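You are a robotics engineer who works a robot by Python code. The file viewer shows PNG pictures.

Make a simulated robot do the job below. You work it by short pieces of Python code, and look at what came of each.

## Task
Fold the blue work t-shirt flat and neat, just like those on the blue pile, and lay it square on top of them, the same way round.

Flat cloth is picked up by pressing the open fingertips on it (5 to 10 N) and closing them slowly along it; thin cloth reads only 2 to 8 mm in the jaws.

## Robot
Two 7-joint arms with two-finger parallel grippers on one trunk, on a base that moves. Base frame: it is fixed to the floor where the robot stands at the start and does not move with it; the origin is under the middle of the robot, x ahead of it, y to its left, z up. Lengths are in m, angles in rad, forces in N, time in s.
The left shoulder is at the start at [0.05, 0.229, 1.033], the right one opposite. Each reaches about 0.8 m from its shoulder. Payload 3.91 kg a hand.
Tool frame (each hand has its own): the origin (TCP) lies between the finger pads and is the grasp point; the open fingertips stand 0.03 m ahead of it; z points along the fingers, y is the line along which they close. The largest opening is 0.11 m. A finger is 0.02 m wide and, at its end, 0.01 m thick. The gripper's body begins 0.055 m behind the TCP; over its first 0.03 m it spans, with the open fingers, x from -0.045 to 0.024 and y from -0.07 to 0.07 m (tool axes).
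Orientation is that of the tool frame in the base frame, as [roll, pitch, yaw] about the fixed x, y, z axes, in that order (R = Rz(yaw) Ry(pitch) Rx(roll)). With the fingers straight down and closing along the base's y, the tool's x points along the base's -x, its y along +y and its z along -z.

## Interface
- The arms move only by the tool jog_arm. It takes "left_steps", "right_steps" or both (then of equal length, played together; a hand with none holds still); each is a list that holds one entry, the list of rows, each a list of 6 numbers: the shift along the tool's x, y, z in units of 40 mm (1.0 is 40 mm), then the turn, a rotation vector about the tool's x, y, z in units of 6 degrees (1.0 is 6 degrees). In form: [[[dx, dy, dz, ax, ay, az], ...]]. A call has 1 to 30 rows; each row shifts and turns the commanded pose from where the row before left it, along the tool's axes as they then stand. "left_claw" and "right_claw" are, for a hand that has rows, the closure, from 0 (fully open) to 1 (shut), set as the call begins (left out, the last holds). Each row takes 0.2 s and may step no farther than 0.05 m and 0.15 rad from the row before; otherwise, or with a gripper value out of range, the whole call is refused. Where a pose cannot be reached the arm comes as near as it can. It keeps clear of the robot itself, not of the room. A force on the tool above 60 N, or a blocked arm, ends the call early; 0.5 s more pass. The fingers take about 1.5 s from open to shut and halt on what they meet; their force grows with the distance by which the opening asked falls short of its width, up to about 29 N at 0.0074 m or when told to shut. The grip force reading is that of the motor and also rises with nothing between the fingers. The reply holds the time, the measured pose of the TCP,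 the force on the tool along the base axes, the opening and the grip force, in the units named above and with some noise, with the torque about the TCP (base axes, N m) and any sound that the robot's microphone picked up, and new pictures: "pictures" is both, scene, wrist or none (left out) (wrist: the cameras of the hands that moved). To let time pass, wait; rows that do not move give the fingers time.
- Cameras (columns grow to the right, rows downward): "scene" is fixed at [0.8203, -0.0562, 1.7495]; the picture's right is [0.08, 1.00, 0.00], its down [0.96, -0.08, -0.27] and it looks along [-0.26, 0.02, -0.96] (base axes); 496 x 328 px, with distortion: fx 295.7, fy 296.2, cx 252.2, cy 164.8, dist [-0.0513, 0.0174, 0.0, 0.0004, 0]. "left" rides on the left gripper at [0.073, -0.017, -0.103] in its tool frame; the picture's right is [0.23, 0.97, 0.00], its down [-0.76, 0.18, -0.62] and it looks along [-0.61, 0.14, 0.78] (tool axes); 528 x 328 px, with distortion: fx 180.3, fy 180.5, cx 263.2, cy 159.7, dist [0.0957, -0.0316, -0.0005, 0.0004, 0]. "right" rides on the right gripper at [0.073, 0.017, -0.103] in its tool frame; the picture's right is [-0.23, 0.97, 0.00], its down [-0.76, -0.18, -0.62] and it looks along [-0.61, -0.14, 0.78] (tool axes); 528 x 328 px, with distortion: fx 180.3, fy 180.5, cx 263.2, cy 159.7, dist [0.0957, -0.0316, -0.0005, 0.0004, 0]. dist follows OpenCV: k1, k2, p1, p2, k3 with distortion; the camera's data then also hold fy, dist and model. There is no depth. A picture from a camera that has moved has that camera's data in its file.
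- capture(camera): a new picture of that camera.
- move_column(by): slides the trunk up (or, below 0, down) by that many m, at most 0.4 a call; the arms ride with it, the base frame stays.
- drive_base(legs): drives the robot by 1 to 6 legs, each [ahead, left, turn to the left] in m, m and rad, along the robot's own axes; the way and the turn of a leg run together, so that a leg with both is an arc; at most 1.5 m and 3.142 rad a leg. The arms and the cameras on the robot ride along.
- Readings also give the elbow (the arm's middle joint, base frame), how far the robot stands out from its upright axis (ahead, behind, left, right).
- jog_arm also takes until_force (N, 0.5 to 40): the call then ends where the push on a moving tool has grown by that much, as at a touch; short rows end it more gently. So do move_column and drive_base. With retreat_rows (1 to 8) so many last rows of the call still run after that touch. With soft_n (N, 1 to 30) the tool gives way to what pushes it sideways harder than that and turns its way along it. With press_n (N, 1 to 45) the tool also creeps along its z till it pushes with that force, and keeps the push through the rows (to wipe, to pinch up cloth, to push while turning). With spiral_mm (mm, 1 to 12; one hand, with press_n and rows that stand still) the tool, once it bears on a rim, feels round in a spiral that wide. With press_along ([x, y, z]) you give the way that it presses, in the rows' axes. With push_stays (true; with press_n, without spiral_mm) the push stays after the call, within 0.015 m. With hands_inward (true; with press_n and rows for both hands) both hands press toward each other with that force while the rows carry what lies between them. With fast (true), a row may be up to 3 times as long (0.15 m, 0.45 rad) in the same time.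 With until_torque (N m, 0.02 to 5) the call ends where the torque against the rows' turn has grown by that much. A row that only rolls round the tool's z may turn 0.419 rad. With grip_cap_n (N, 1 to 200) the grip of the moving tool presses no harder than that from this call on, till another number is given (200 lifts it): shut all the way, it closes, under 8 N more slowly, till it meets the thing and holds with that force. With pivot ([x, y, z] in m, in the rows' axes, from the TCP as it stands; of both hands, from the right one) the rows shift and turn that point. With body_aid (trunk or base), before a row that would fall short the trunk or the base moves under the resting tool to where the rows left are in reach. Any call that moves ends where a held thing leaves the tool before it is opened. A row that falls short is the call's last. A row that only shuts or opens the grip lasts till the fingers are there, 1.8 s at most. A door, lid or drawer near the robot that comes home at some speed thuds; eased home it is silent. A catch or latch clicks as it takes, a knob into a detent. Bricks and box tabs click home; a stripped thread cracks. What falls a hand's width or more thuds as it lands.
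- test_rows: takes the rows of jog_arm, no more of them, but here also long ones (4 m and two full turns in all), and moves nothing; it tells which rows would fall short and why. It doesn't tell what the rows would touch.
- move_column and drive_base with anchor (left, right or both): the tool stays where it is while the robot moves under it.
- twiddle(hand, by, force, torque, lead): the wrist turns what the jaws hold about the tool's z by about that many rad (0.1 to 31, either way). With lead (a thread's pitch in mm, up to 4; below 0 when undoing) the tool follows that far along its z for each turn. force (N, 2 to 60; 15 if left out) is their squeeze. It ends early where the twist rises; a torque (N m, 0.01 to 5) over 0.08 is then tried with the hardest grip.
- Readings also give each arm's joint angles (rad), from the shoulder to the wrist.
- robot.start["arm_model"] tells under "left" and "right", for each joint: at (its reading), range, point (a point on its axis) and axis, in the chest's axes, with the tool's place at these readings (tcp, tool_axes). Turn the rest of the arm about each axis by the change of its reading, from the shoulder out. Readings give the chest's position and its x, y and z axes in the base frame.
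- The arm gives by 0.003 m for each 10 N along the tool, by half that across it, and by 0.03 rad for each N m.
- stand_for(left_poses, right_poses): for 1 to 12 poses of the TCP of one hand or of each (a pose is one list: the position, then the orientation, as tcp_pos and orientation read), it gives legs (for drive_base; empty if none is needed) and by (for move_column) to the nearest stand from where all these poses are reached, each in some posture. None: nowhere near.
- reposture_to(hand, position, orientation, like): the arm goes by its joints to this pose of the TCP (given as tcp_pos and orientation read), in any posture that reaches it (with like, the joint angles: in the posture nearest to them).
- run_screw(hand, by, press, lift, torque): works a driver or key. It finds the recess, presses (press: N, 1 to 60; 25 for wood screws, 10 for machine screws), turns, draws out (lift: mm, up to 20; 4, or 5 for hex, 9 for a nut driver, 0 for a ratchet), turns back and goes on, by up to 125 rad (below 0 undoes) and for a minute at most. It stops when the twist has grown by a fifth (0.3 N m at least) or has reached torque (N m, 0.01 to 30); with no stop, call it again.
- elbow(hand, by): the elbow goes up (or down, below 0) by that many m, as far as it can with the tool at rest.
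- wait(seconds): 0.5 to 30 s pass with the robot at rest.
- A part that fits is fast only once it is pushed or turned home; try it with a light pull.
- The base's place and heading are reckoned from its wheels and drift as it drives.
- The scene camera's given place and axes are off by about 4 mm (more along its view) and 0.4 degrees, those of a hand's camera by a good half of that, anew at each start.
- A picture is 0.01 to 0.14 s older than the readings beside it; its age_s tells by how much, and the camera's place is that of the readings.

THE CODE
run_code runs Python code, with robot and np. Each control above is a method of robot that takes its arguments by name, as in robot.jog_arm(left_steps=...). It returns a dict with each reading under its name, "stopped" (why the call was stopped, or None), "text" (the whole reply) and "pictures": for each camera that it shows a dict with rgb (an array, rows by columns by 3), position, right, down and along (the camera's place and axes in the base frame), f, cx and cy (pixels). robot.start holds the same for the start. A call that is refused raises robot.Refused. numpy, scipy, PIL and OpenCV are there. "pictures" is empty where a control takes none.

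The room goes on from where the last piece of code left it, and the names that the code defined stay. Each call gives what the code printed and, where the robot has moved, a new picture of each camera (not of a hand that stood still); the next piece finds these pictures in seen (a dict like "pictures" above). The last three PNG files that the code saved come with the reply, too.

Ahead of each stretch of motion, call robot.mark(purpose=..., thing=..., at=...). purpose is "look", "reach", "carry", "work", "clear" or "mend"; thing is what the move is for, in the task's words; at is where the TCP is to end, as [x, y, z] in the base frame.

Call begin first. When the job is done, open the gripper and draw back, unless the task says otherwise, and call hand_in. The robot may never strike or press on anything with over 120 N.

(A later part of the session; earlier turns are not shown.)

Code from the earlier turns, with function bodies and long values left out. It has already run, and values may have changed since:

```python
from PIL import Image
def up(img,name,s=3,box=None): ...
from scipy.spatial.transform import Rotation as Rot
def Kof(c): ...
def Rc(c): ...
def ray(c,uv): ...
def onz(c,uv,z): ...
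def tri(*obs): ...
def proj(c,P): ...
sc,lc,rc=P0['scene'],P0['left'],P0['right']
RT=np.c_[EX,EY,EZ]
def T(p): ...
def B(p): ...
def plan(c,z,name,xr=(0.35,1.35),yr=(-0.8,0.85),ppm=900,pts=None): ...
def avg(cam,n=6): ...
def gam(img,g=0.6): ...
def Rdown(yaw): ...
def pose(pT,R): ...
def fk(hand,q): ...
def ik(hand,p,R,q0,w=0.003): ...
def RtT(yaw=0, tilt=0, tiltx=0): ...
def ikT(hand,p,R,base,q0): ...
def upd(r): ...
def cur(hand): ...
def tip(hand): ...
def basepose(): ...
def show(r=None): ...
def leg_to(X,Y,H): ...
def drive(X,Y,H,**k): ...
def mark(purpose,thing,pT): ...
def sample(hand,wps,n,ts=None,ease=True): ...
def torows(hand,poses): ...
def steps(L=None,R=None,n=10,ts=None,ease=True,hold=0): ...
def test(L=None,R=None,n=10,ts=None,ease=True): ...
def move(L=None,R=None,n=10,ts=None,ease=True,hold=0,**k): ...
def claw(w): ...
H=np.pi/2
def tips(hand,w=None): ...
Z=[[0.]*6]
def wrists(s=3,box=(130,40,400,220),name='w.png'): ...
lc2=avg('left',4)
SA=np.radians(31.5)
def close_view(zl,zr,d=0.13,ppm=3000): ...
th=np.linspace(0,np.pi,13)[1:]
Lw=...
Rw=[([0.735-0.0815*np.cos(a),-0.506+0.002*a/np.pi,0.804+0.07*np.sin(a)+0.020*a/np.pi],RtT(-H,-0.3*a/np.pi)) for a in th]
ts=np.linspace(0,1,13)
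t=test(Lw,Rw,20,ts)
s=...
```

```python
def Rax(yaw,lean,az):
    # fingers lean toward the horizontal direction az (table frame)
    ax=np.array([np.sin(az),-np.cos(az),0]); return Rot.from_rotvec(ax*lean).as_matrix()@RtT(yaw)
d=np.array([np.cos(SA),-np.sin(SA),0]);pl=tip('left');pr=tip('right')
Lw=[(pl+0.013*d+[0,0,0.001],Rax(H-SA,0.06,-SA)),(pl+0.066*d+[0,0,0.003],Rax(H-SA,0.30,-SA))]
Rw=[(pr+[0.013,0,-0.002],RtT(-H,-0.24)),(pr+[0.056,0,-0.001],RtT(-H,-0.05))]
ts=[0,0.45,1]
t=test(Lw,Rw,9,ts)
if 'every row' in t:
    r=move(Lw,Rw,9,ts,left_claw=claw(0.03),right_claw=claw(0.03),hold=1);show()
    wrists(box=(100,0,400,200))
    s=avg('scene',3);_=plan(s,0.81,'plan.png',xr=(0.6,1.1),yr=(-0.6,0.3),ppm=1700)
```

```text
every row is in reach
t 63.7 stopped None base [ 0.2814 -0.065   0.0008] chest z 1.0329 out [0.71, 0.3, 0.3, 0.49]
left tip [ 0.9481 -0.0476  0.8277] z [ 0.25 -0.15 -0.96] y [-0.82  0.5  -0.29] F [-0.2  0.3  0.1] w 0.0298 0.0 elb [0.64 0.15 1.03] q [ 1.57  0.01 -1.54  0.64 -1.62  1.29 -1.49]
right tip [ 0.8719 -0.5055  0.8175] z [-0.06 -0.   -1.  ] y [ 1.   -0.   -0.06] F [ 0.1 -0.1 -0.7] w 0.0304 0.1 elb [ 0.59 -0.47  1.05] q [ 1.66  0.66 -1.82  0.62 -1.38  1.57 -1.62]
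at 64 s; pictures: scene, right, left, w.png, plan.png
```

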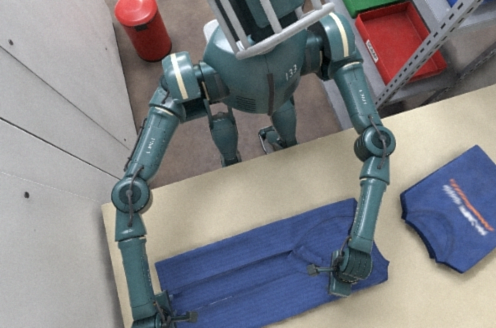

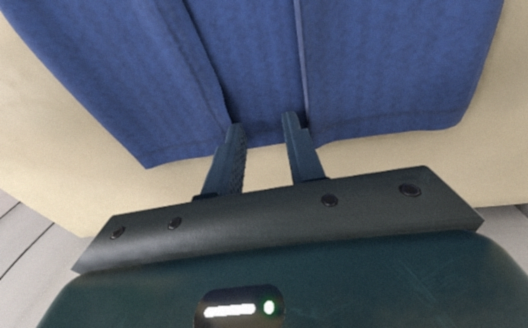

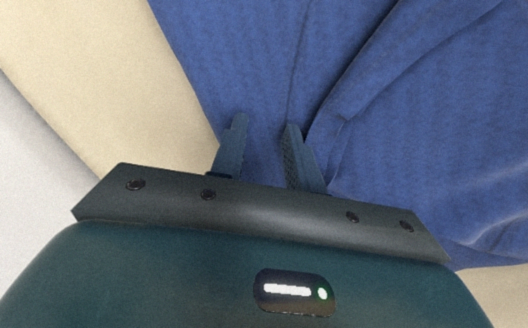

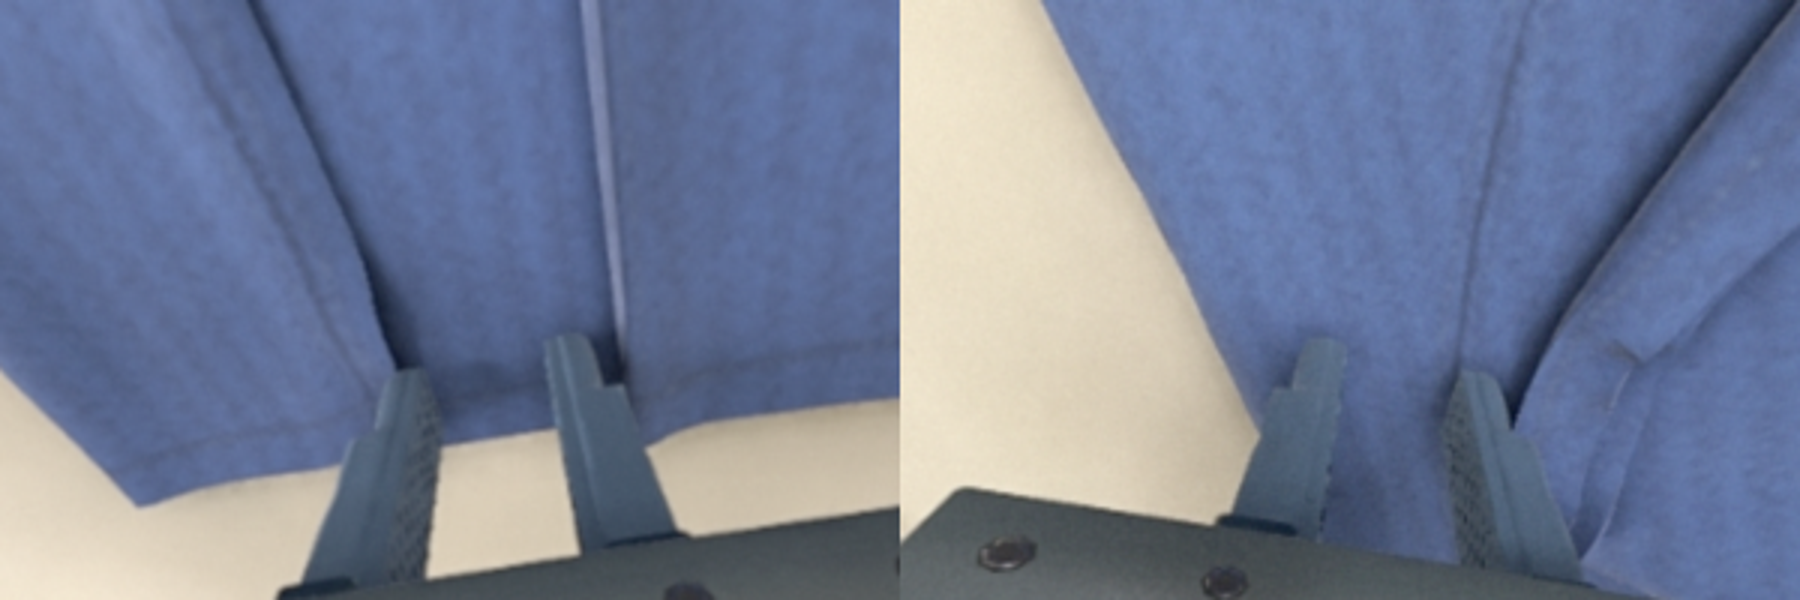

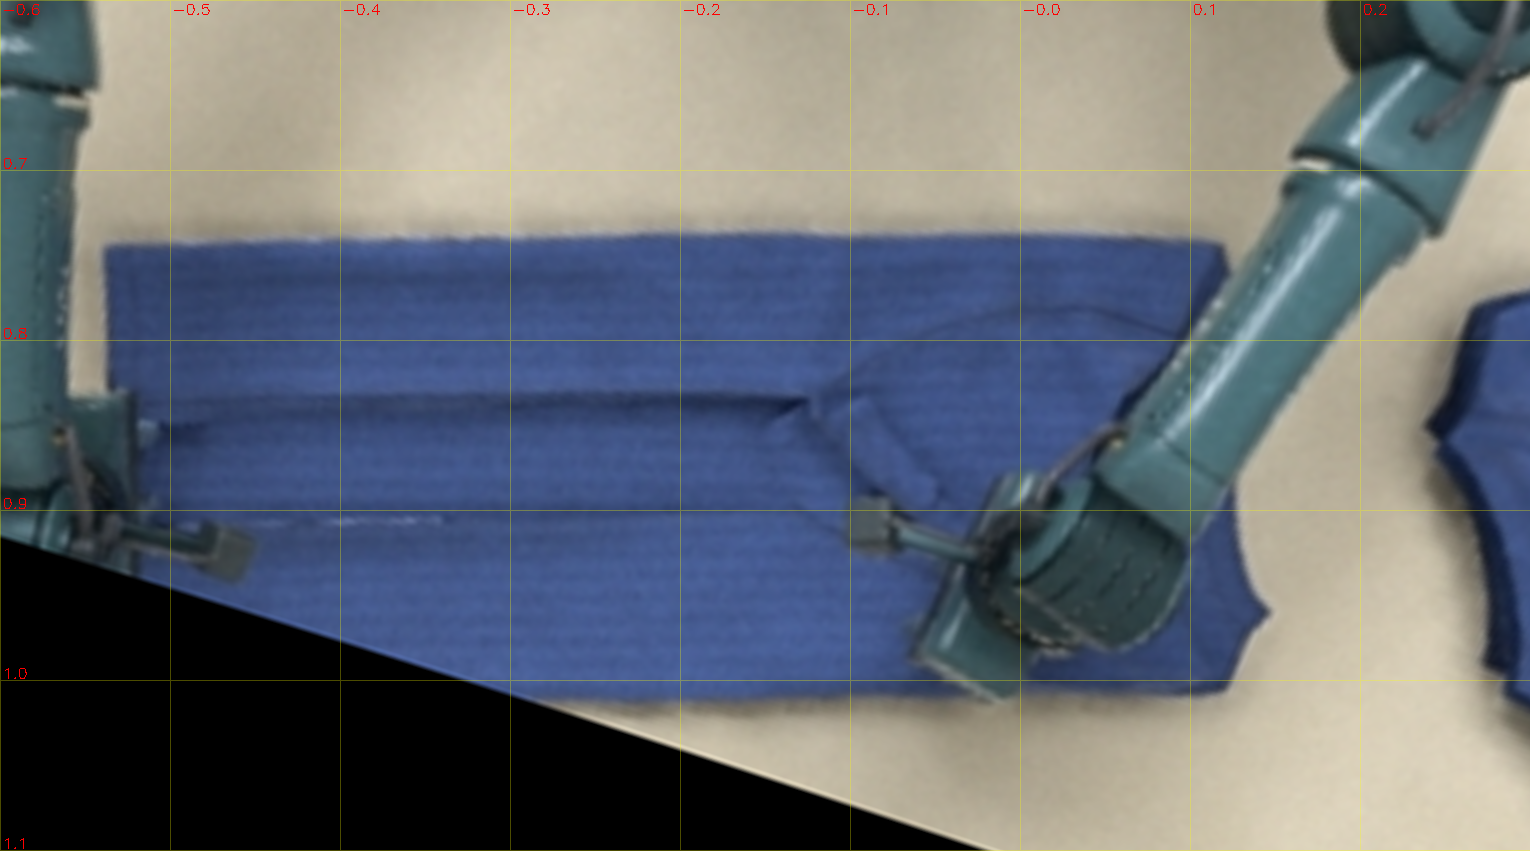

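```python
l2=avg('left',6)
a=plan(l2,0.82,None,xr=(0.72,1.05),yr=(-0.18,0.15),ppm=3000,pts=tips('left'))
Image.fromarray(gam(a,0.8)).save('a.png')
up(gam(l2['rgb'],0.8),'b.png',3)
s=avg('scene',8)
a=plan(s,0.852,None,xr=(0.65,1.12),yr=(0.18,0.68),ppm=2200)
Image.fromarray(gam(a,0.8)).save('c.png')
print(tri((sc,(476.3,144.3)),(lc,(468.5,192))))
print(tri((sc,(435.8,260.5)),(rc,(497,205))), tri((sc,(405.5,217)),(rc,(491,180))),tri((sc,(462,272.5)),(rc,(515.5,212))))
```

```text
(array([0.5637, 0.7092, 0.8519]), [0.0039, 0.0039])
(array([0.9066, 0.4999, 0.8386]), [0.0124, 0.0124]) (array([0.7727, 0.4286, 0.842 ]), [0.0081, 0.0081]) (array([0.9471, 0.5648, 0.8474]), [0.0115, 0.0115])
at 64 s; pictures: a.png, b.png, c.png
```

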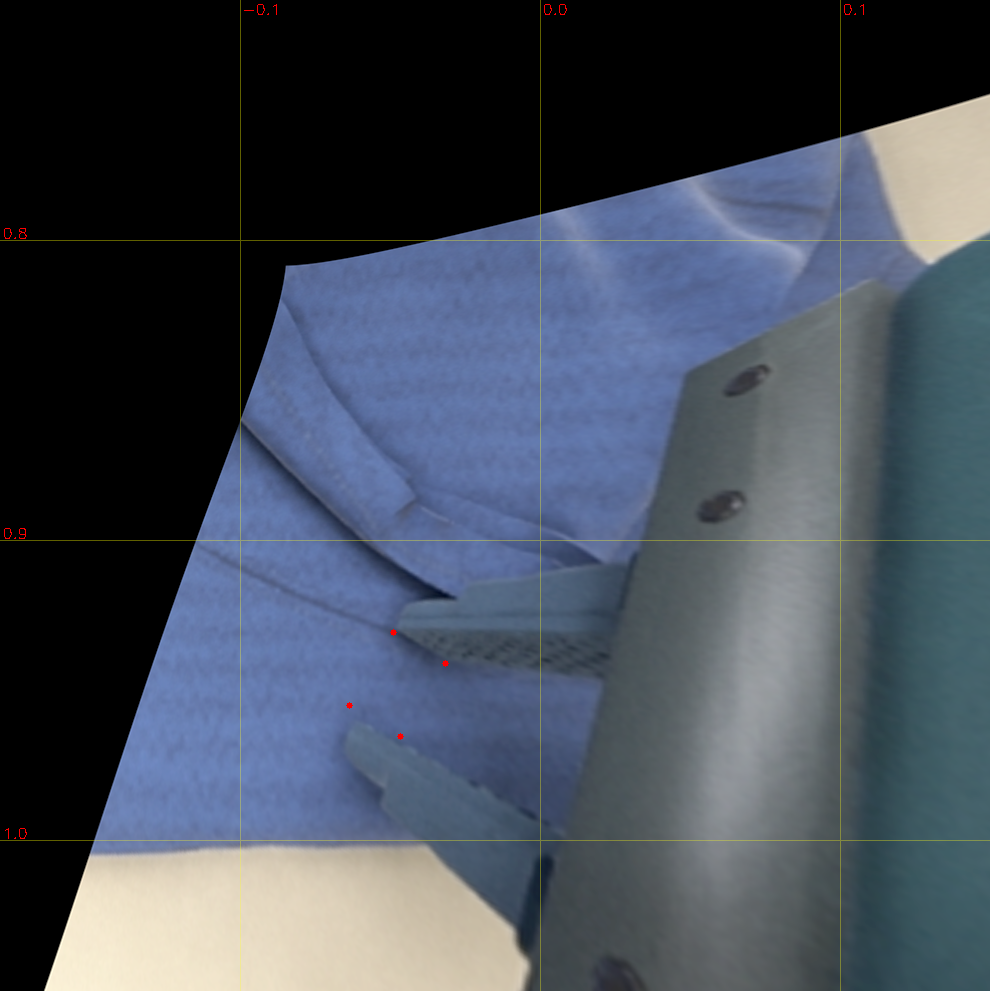

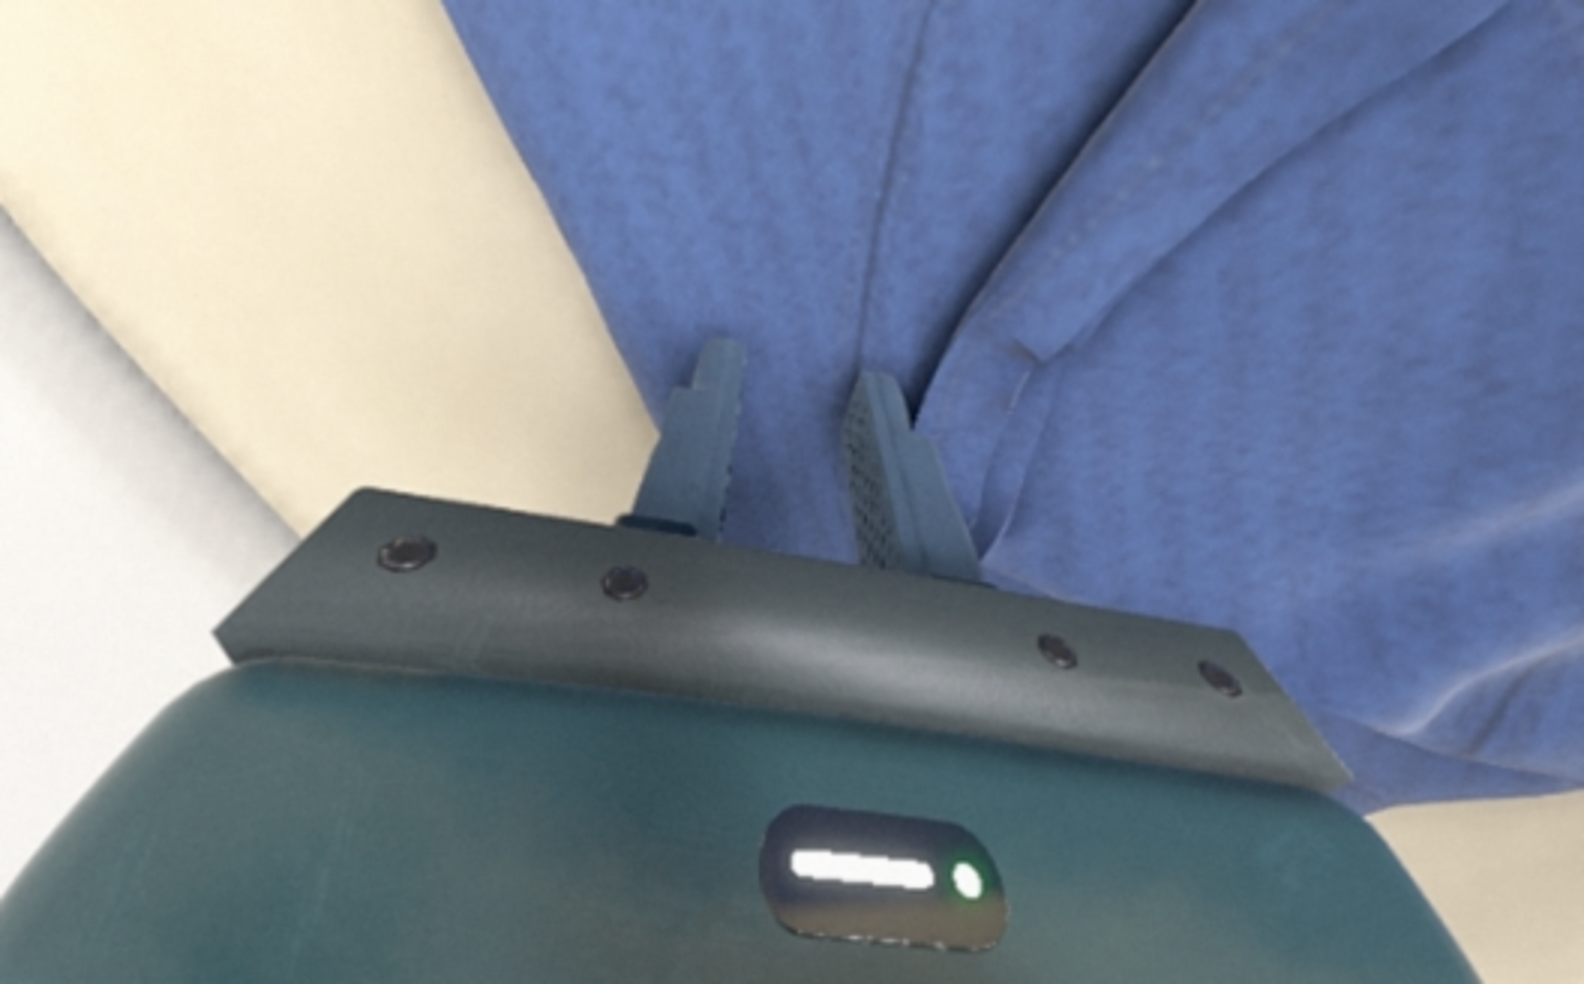

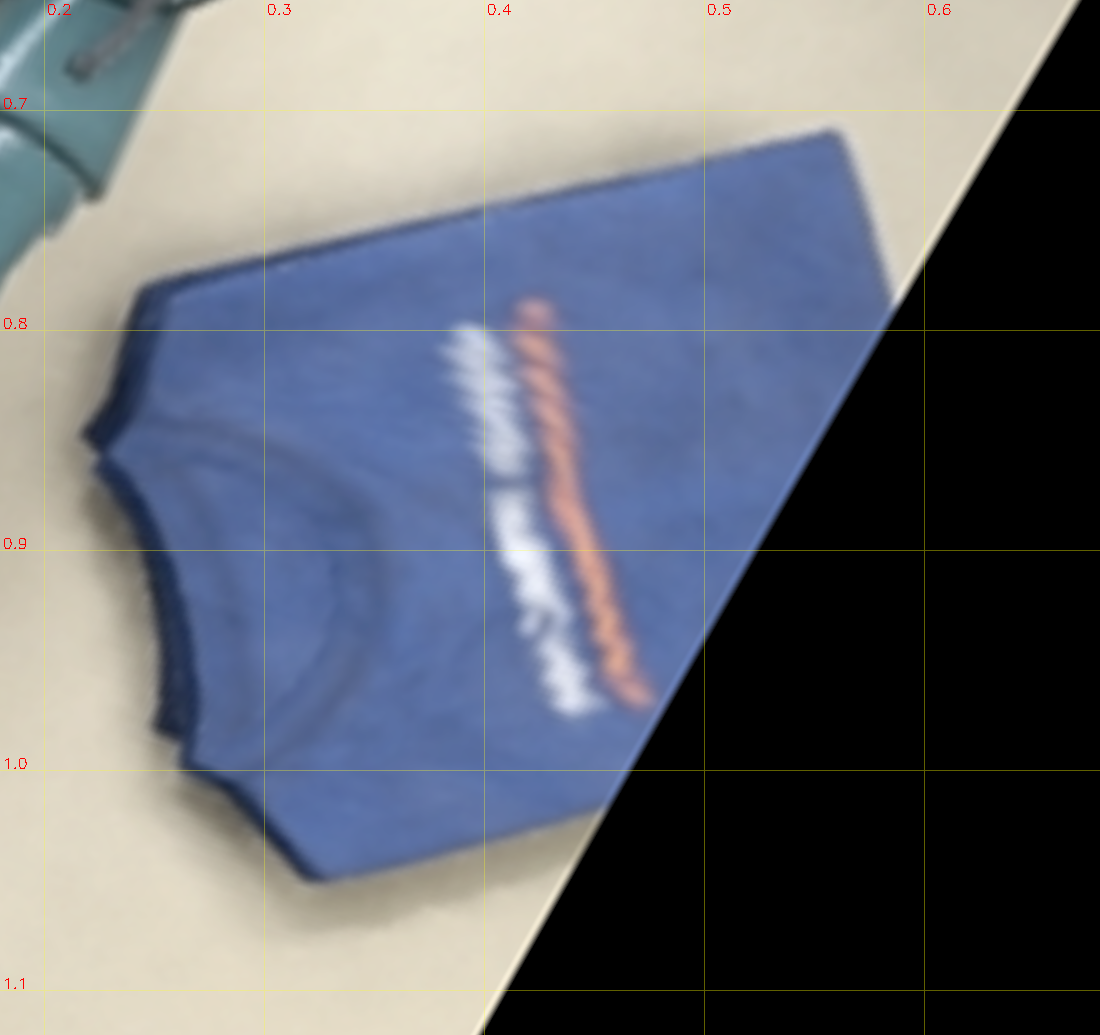

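```python
def poseT(tipT,R):
    p=np.array(tipT)-0.03*R[:,2]; return list(map(float,B(p)))+list(map(float,Rot.from_matrix(RT@R).as_euler('xyz')))
def after(legs):
    b=basepose().copy()
    for a,l,th in legs:
        d=np.array([a,l])
        if abs(th)>1e-4: d=np.array([[np.sin(th),-(1-np.cos(th))],[1-np.cos(th),np.sin(th)]])/th@d
        b[:2]+=Rot.from_euler('z',b[2]).as_matrix()[:2,:2]@d;b[2]+=th
    return b
def sf(L=None,R=None):
    k={}
    if L:k['left_poses']=[poseT(*x) for x in L]
    if R:k['right_poses']=[poseT(*x) for x in R]
    r=robot.stand_for(**k)
    return (after(r['legs']).round(3),r['by']) if r.get('legs') is not None else None
for lean in (0,0.25,0.45,0.6):
    print('hem',lean,sf([([0.98,-0.51,0.81],RtT(np.pi,lean))],[([0.775,-0.51,0.81],RtT(0,lean*0.6))]))
for X in (1.0,1.04,1.07,1.1,1.13):
    print('L far',X,sf([([X,-0.1,0.81],RtT(np.pi))]),' R far',sf(None,[([X,0.1,0.81],RtT(np.pi))]))
for Y in (0.3,0.4,0.5,0.55):
    print('R pile',Y,sf(None,[([0.93,Y,0.87],RtT(np.pi))]))
```

```text
hem 0 None
hem 0.25 None
hem 0.45 (array([ 0.282, -0.365, -0.523]), 0.1)
hem 0.6 (array([ 0.282, -0.365, -0.523]), 0.0)
L far 1.0 (array([ 0.281, -0.14 , -1.046]), 0.0)  R far (array([0.281, 0.085, 1.048]), 0.0)
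L far 1.04 (array([ 0.281, -0.14 , -1.046]), 0.0)  R far (array([0.281, 0.085, 1.048]), 0.0)
L far 1.07 (array([ 0.281, -0.14 , -1.046]), 0.0)  R far (array([0.281, 0.085, 1.048]), 0.0)
L far 1.1 None  R far None
L far 1.13 None  R far None
R pile 0.3 (array([0.281, 0.16 , 1.048]), 0.0)
R pile 0.4 (array([0.281, 0.16 , 1.572]), 0.0)
R pile 0.5 (array([0.281, 0.16 , 1.572]), 0.0)
R pile 0.55 (array([0.281, 0.16 , 1.572]), 0.0)
at 64 s; pictures: scene
```

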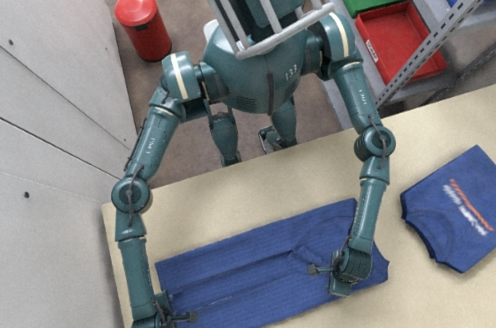

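```python
up(gam(lc2['rgb'],0.8),'a.png',6,(320,130,528,328))
for uv in [(425,161),(400,186),(380,204)]:
    print(uv,[T(onz(lc2,uv,z)).round(3) for z in (0,0.1,0.3,0.5)])
# post: vertical line = intersection of the two vertical planes of sight
def vline(obs):
    A=[];b=[]
    for c,uv in obs:
        o,d=ray(c,uv);o=T(o);d=T(d);n=np.array([-d[1],d[0]]);n/=np.linalg.norm(n);A.append(n);b.append(n@o[:2])
    return np.linalg.lstsq(np.array(A),np.array(b),rcond=None)[0]
print(vline([(sc,(400,80)),(sc,(440,35)),(lc2,(400,186)),(lc2,(385,199))]))
```

```text
(425, 161) [array([0.364, 0.501, 0.   ]), array([0.363, 0.467, 0.1  ]), array([0.362, 0.401, 0.3  ]), array([0.361, 0.334, 0.5  ])]
(400, 186) [array([0.36 , 0.717, 0.   ]), array([0.36 , 0.668, 0.1  ]), array([0.359, 0.571, 0.3  ]), array([0.358, 0.473, 0.5  ])]
(380, 204) [array([ 0.366,  0.92 , -0.   ]), array([0.365, 0.857, 0.1  ]), array([0.363, 0.731, 0.3  ]), array([0.361, 0.604, 0.5  ])]
[0.3597 0.5222]
at 64 s; pictures: a.png
```

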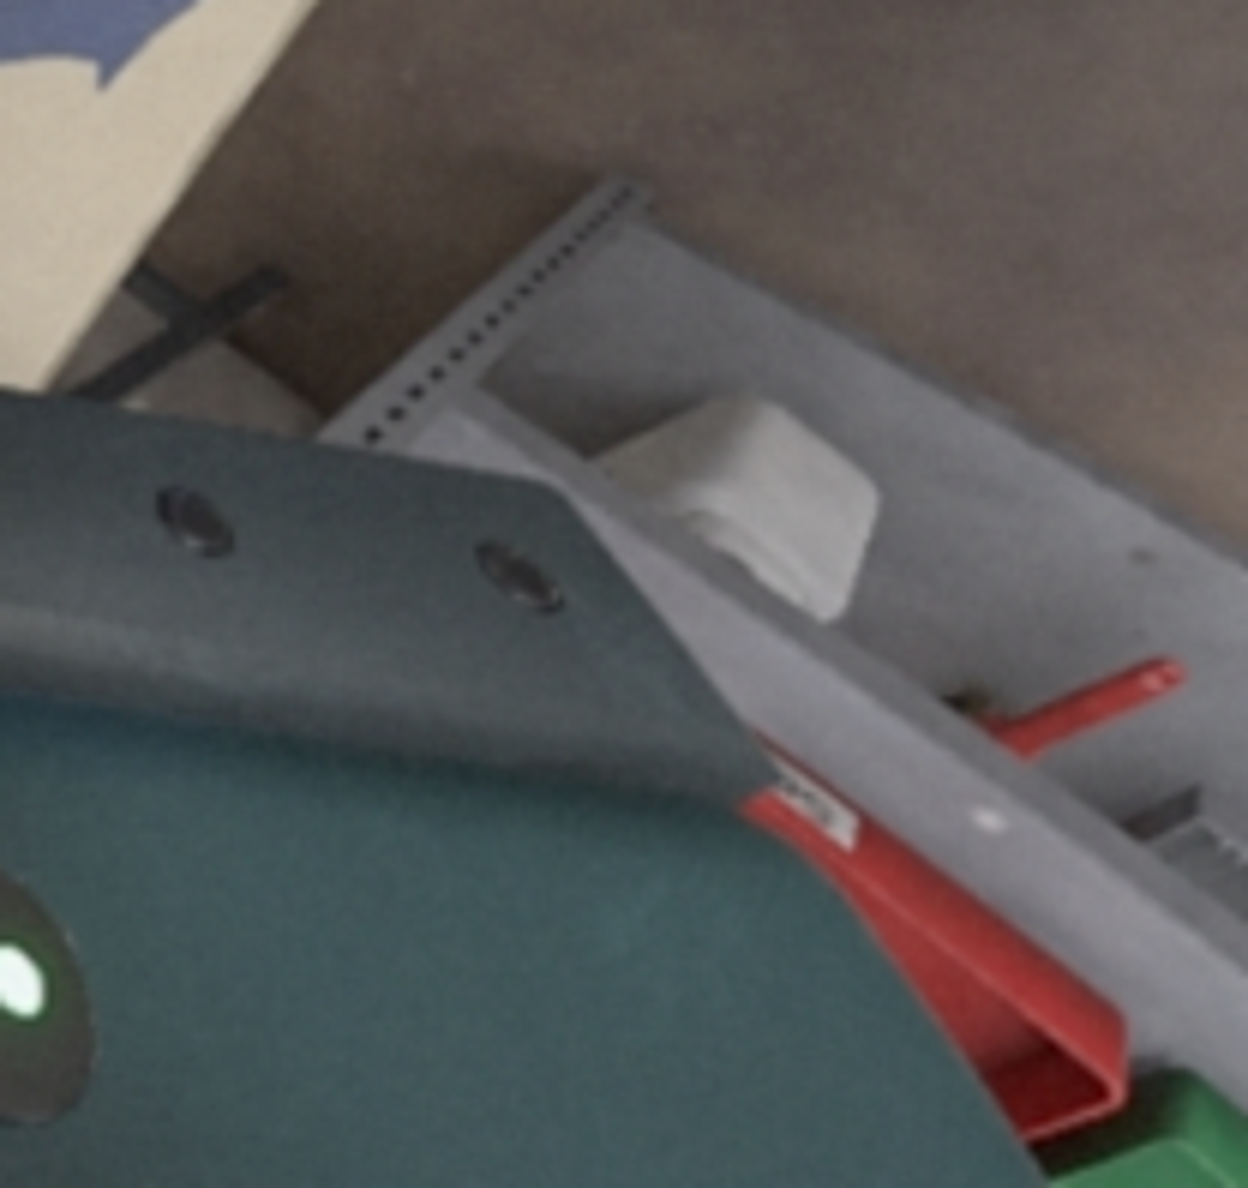

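```python
mark('mend','blue work t-shirt',[0.905,-0.076,0.845])
AZ=np.radians(-41);YW=np.radians(139)
pl=tip('left');pr=tip('right')
Lw=[(pl+[-0.01,0,0.025],Rax(H-SA+0.15,0.24,-SA)),([0.875,-0.035,0.852],Rax(YW-0.2,0.04,AZ)),([0.858,-0.036,0.835],Rax(YW,0,AZ)),([0.858,-0.036,0.8145],Rax(YW,0,AZ))]
Rw=[(pr+[0,0,0.03],RtT(-H+0.15,0)),([0.83,-0.49,0.89],RtT(-0.55,0.1)),([0.81,-0.48,0.90],RtT(-0.3,0.15)),([0.80,-0.47,0.90],RtT(-0.15,0.2))]
ts=[0,0.17,0.68,0.86,1]
t=test(Lw,Rw,16,ts)
if 'every row' in t:
    r=move(Lw,Rw,16,ts,left_claw=claw(0.058),right_claw=claw(0.05));show()
    up(gam(avg('left',3)['rgb'],0.8),'a.png',3)
```

```text
Traceback (most recent call last):
  File "code26", line 8, in <module>
    t=test(Lw,Rw,16,ts)
  File "code8", line 29, in test
    t=robot.test_rows(**steps(L,R,n,ts,ease))['text'];print(t);return t
                        ~~~~~^^^^^^^^^^^^^^^
  File "code8", line 25, in steps
    if L is not None:k['left_steps']=[torows('left',sample('left',L,n,ts,ease))+[[0.]*6]*hold]
                                      ~~~~~~^^^^^^^^^^^^^^^^^^^^^^^^^^^^^^^^^^^
  File "code8", line 20, in torows
    assert np.linalg.norm(d)<=0.05 and np.linalg.norm(w)<=0.15,(hand,np.linalg.norm(d),np.linalg.norm(w))
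           ^^^^^^^^^^^^^^^^^^^^^^^^^^^^^^^^^^^^^^^^^^^^^^^^^^^
AssertionError: ('left', np.float64(0.008565825185112405), np.float64(0.1566690254499118))
at 64 s; pictures: none, as the robot has not moved
```

```python
t=test(Lw,Rw,19,ts)
if 'every row' in t:
    r=move(Lw,Rw,19,ts,left_claw=claw(0.058),right_claw=claw(0.05));show()
    up(gam(avg('left',3)['rgb'],0.8),'a.png',3)
```

```text
every row is in reach
t 67.8 stopped None base [ 0.2814 -0.065   0.0008] chest z 1.0322 out [0.67, 0.3, 0.3, 0.56]
left tip [ 0.8582 -0.0359  0.8154] z [ 0.   -0.01 -1.  ] y [-0.66 -0.75  0.  ] F [-0.2  0.6  0.7] w 0.0579 0.0 elb [0.64 0.17 1.03] q [ 1.58  0.1  -1.57  0.92 -1.56  1.57  0.1 ]
right tip [ 0.7994 -0.4697  0.9002] z [ 0.2   0.   -0.98] y [0.14 0.99 0.03] F [ 0.2 -0.   0. ] w 0.0505 0.1 elb [ 0.47 -0.57  1.08] q [ 1.9   1.13 -1.75  1.53 -1.51  1.5  -2.6 ]
at 68 s; pictures: scene, right, left, a.png
```

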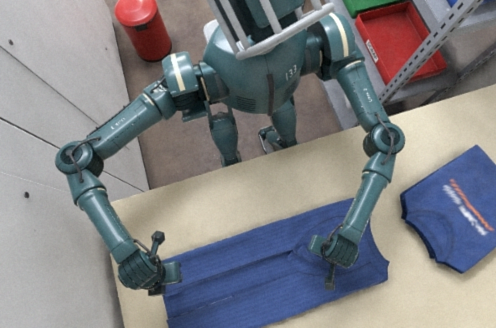

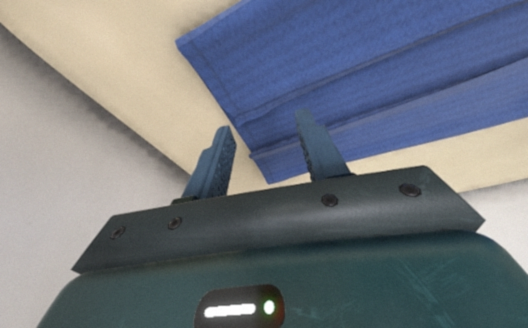

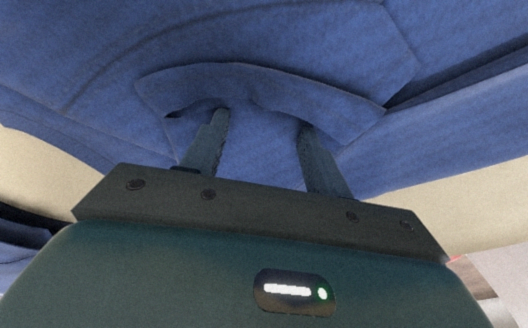

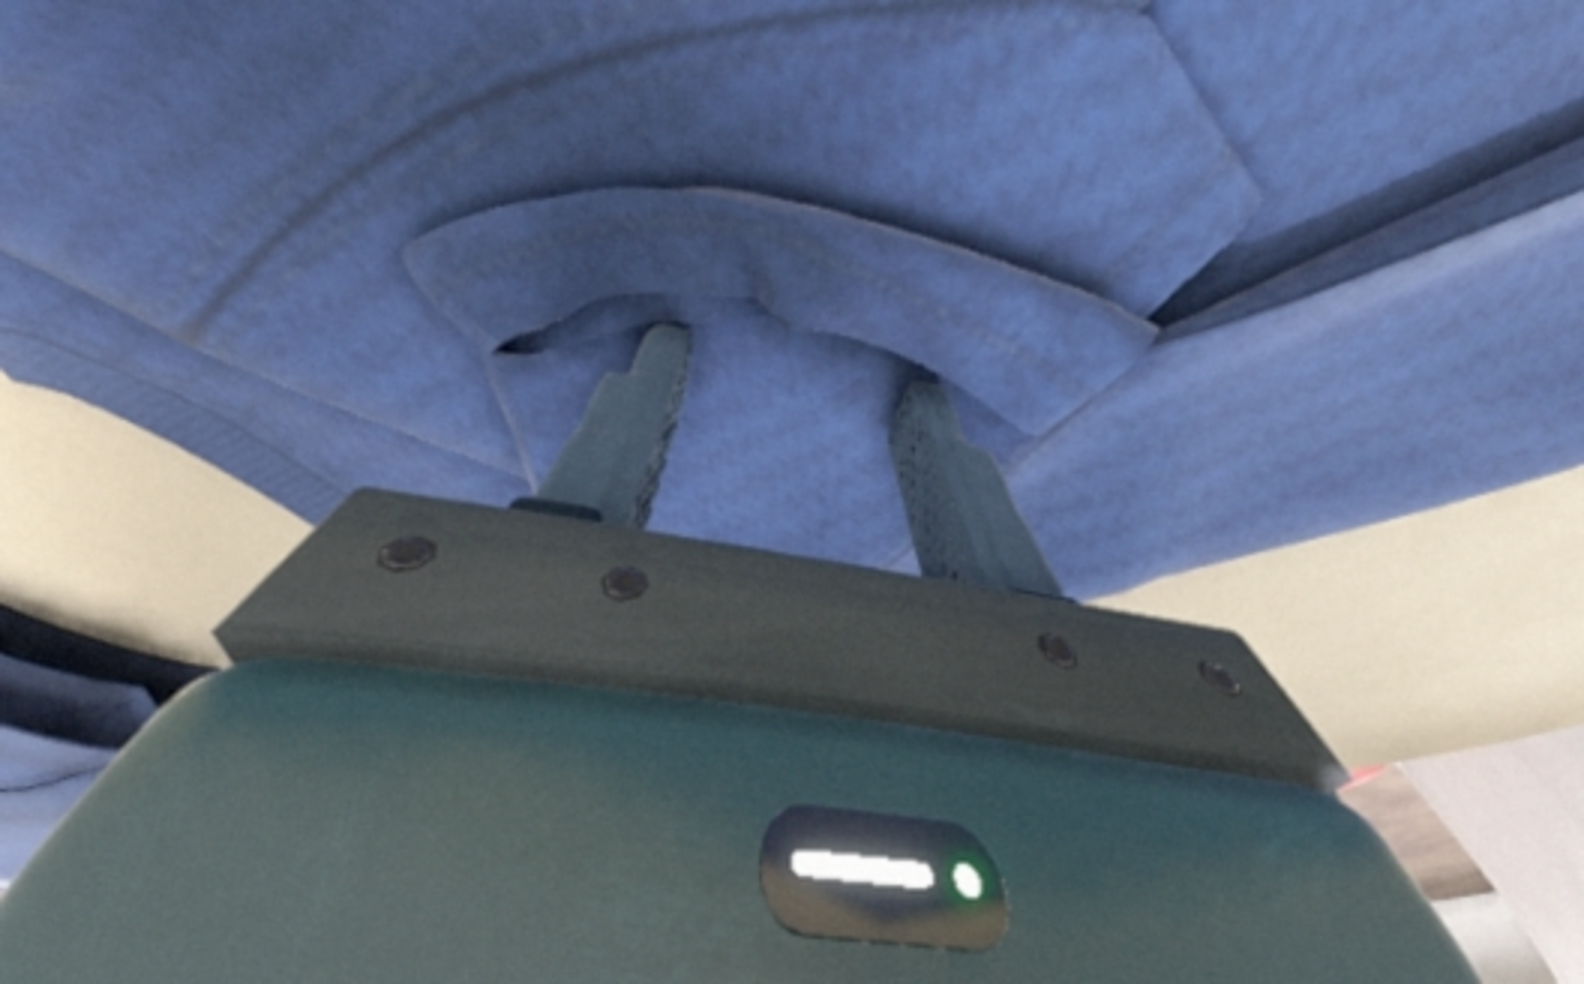

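```python
Lw=[([0.882,-0.057,0.8152],Rax(YW,0.03,AZ)),([0.906,-0.078,0.8165],Rax(YW,0.17,AZ))]
t=test(Lw,None,7)
if 'every row' in t:
    r=move(Lw,None,7);show()
    up(gam(avg('left',3)['rgb'],0.8),'a.png',3)
    s=avg('scene',3);_=plan(s,0.81,'plan.png',xr=(0.6,1.1),yr=(-0.6,0.3),ppm=1700)
```

```text
every row is in reach
t 69.7 stopped None base [ 0.2814 -0.065   0.0008] chest z 1.0321 out [0.7, 0.3, 0.3, 0.56]
left tip [ 0.9054 -0.0785  0.8158] z [ 0.12 -0.11 -0.99] y [-0.66 -0.76  0.  ] F [-0.7  0.7  0.4] w 0.0579 0.0 elb [0.64 0.13 1.03] q [ 1.56 -0.05 -1.55  0.65 -1.59  1.41 -0.01]
right tip [ 0.7997 -0.4699  0.9   ] z [ 0.2   0.   -0.98] y [0.14 0.99 0.03] F [0.2 0.1 0.1] w 0.0505 0.0 elb [ 0.47 -0.57  1.08] q [ 1.9   1.13 -1.75  1.53 -1.51  1.5  -2.6 ]
at 70 s; pictures: scene, left, a.png, plan.png
```

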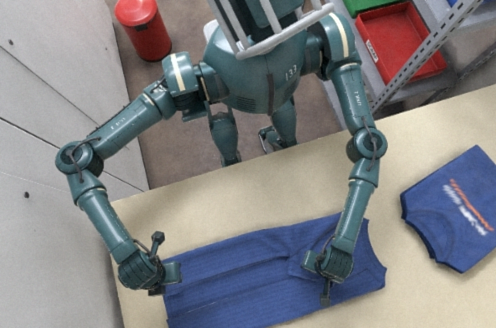

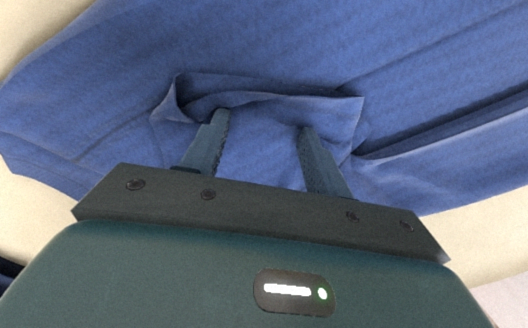

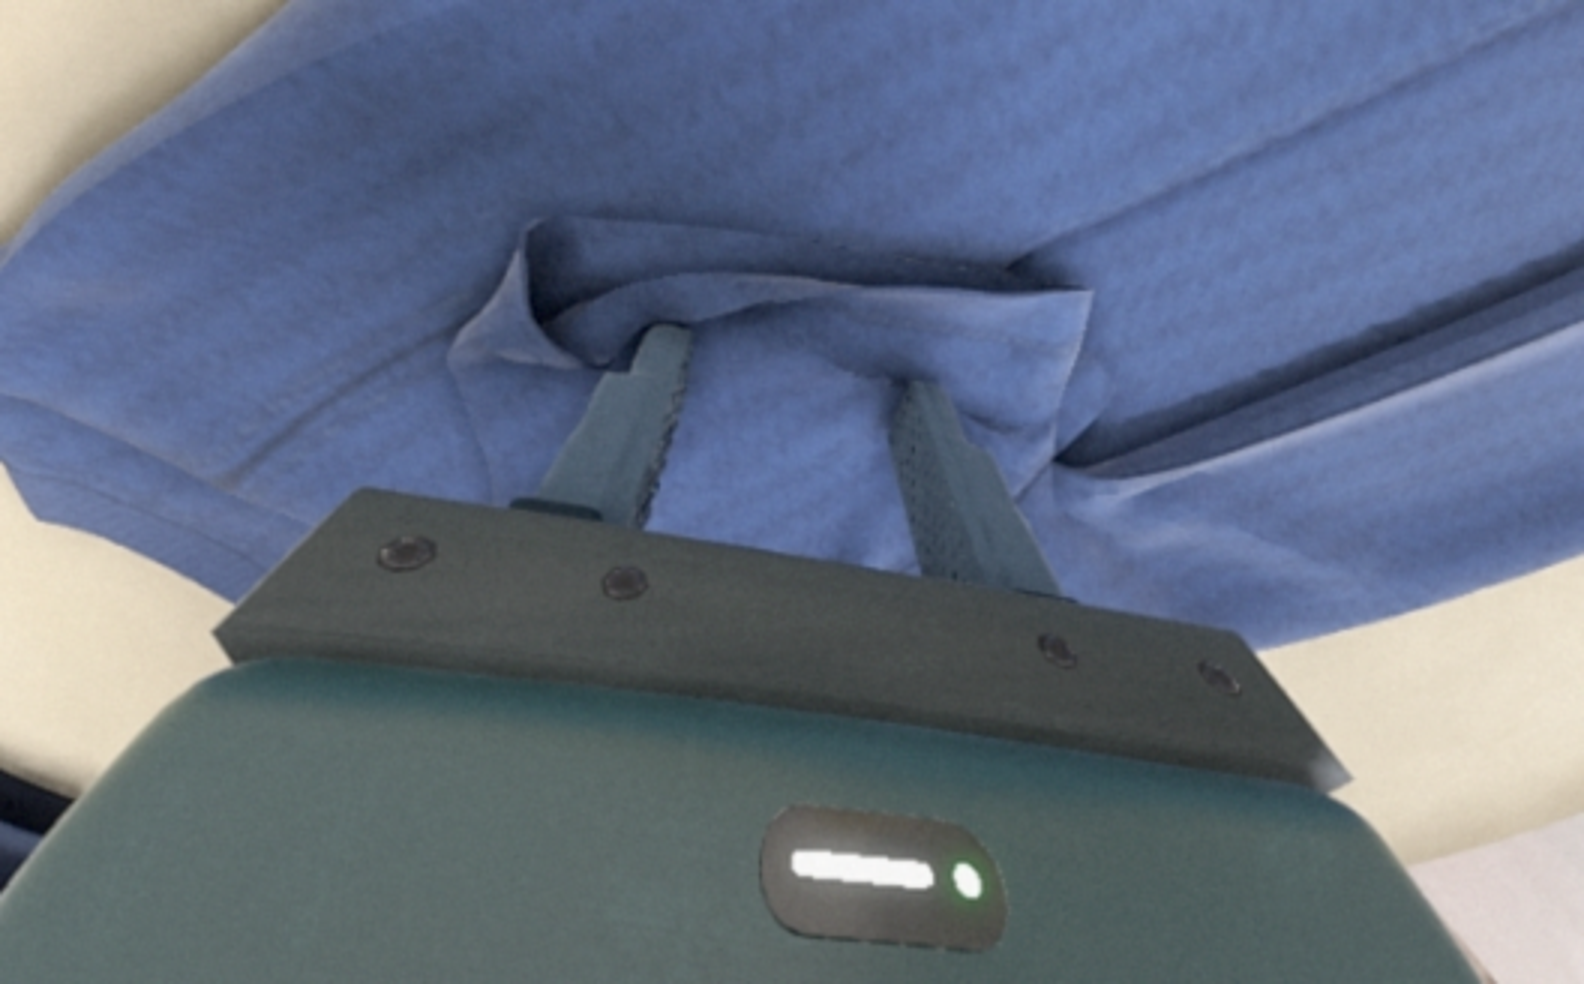

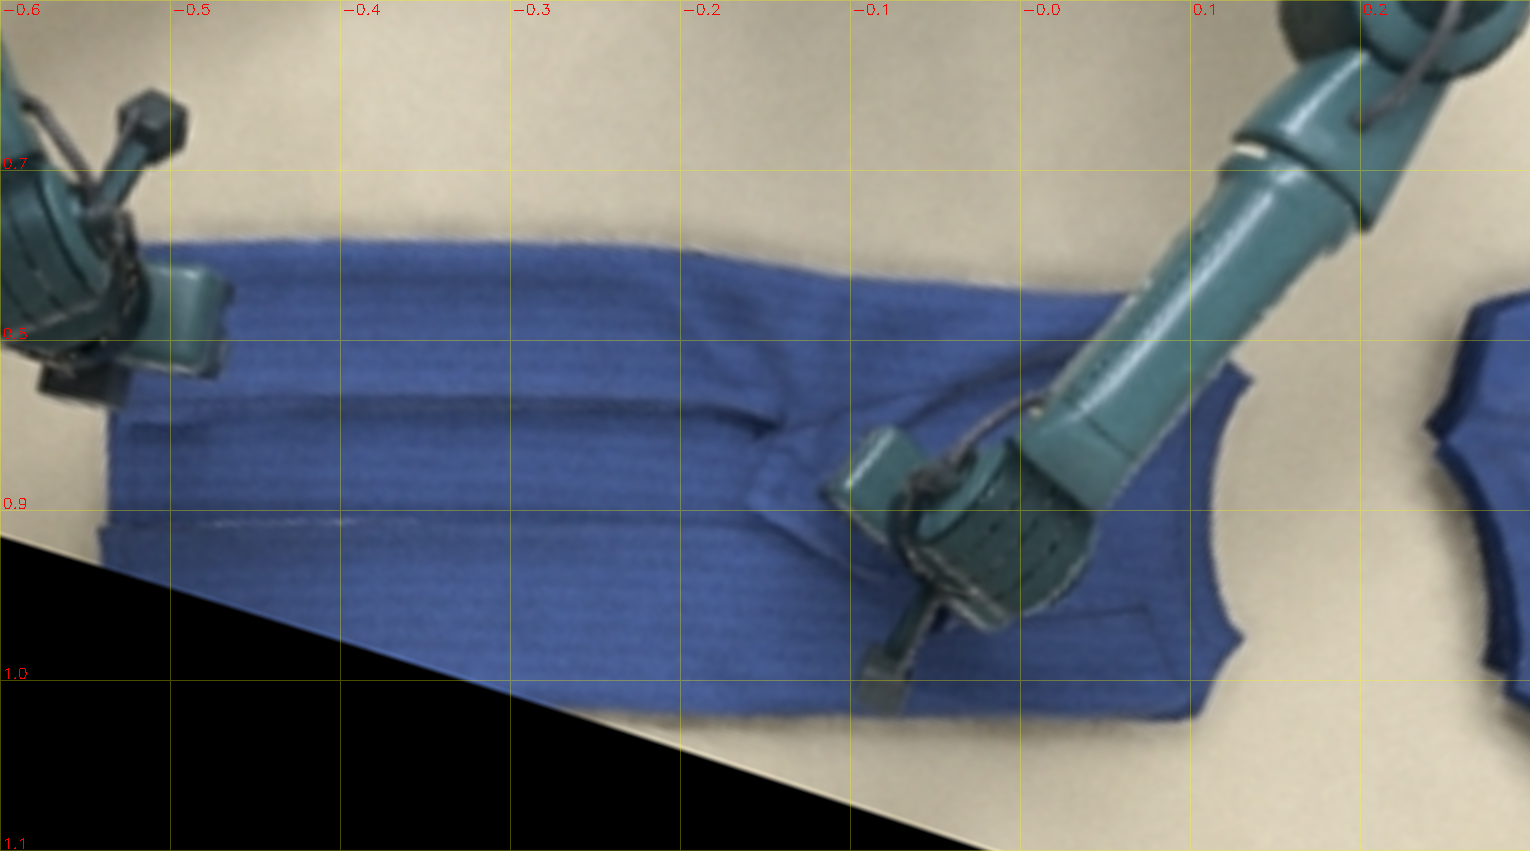

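```python
Lw=[([0.889,-0.064,0.8153],Rax(YW,0.07,AZ))]
r=move(Lw,None,4);show()
up(gam(avg('left',3)['rgb'],0.8),'a.png',3)
s=avg('scene',3);_=plan(s,0.81,'plan.png',xr=(0.6,1.1),yr=(-0.6,0.3),ppm=1700)
```

```text
t 71.0 stopped None base [ 0.2814 -0.065   0.0008] chest z 1.0321 out [0.69, 0.3, 0.3, 0.56]
left tip [ 0.8888 -0.064   0.8158] z [ 0.05 -0.04 -1.  ] y [-0.66 -0.75  0.  ] F [-0.1  0.3  0.7] w 0.0579 0.1 elb [0.64 0.13 1.03] q [ 1.57 -0.05 -1.56  0.65 -1.57  1.51 -0.01]
right tip [ 0.7995 -0.4701  0.8999] z [ 0.2   0.01 -0.98] y [0.14 0.99 0.04] F [ 0.1  0.2 -0.2] w 0.0505 0.0 elb [ 0.47 -0.57  1.08] q [ 1.9   1.13 -1.75  1.53 -1.51  1.5  -2.6 ]
at 71 s; pictures: scene, left, a.png, plan.png
```

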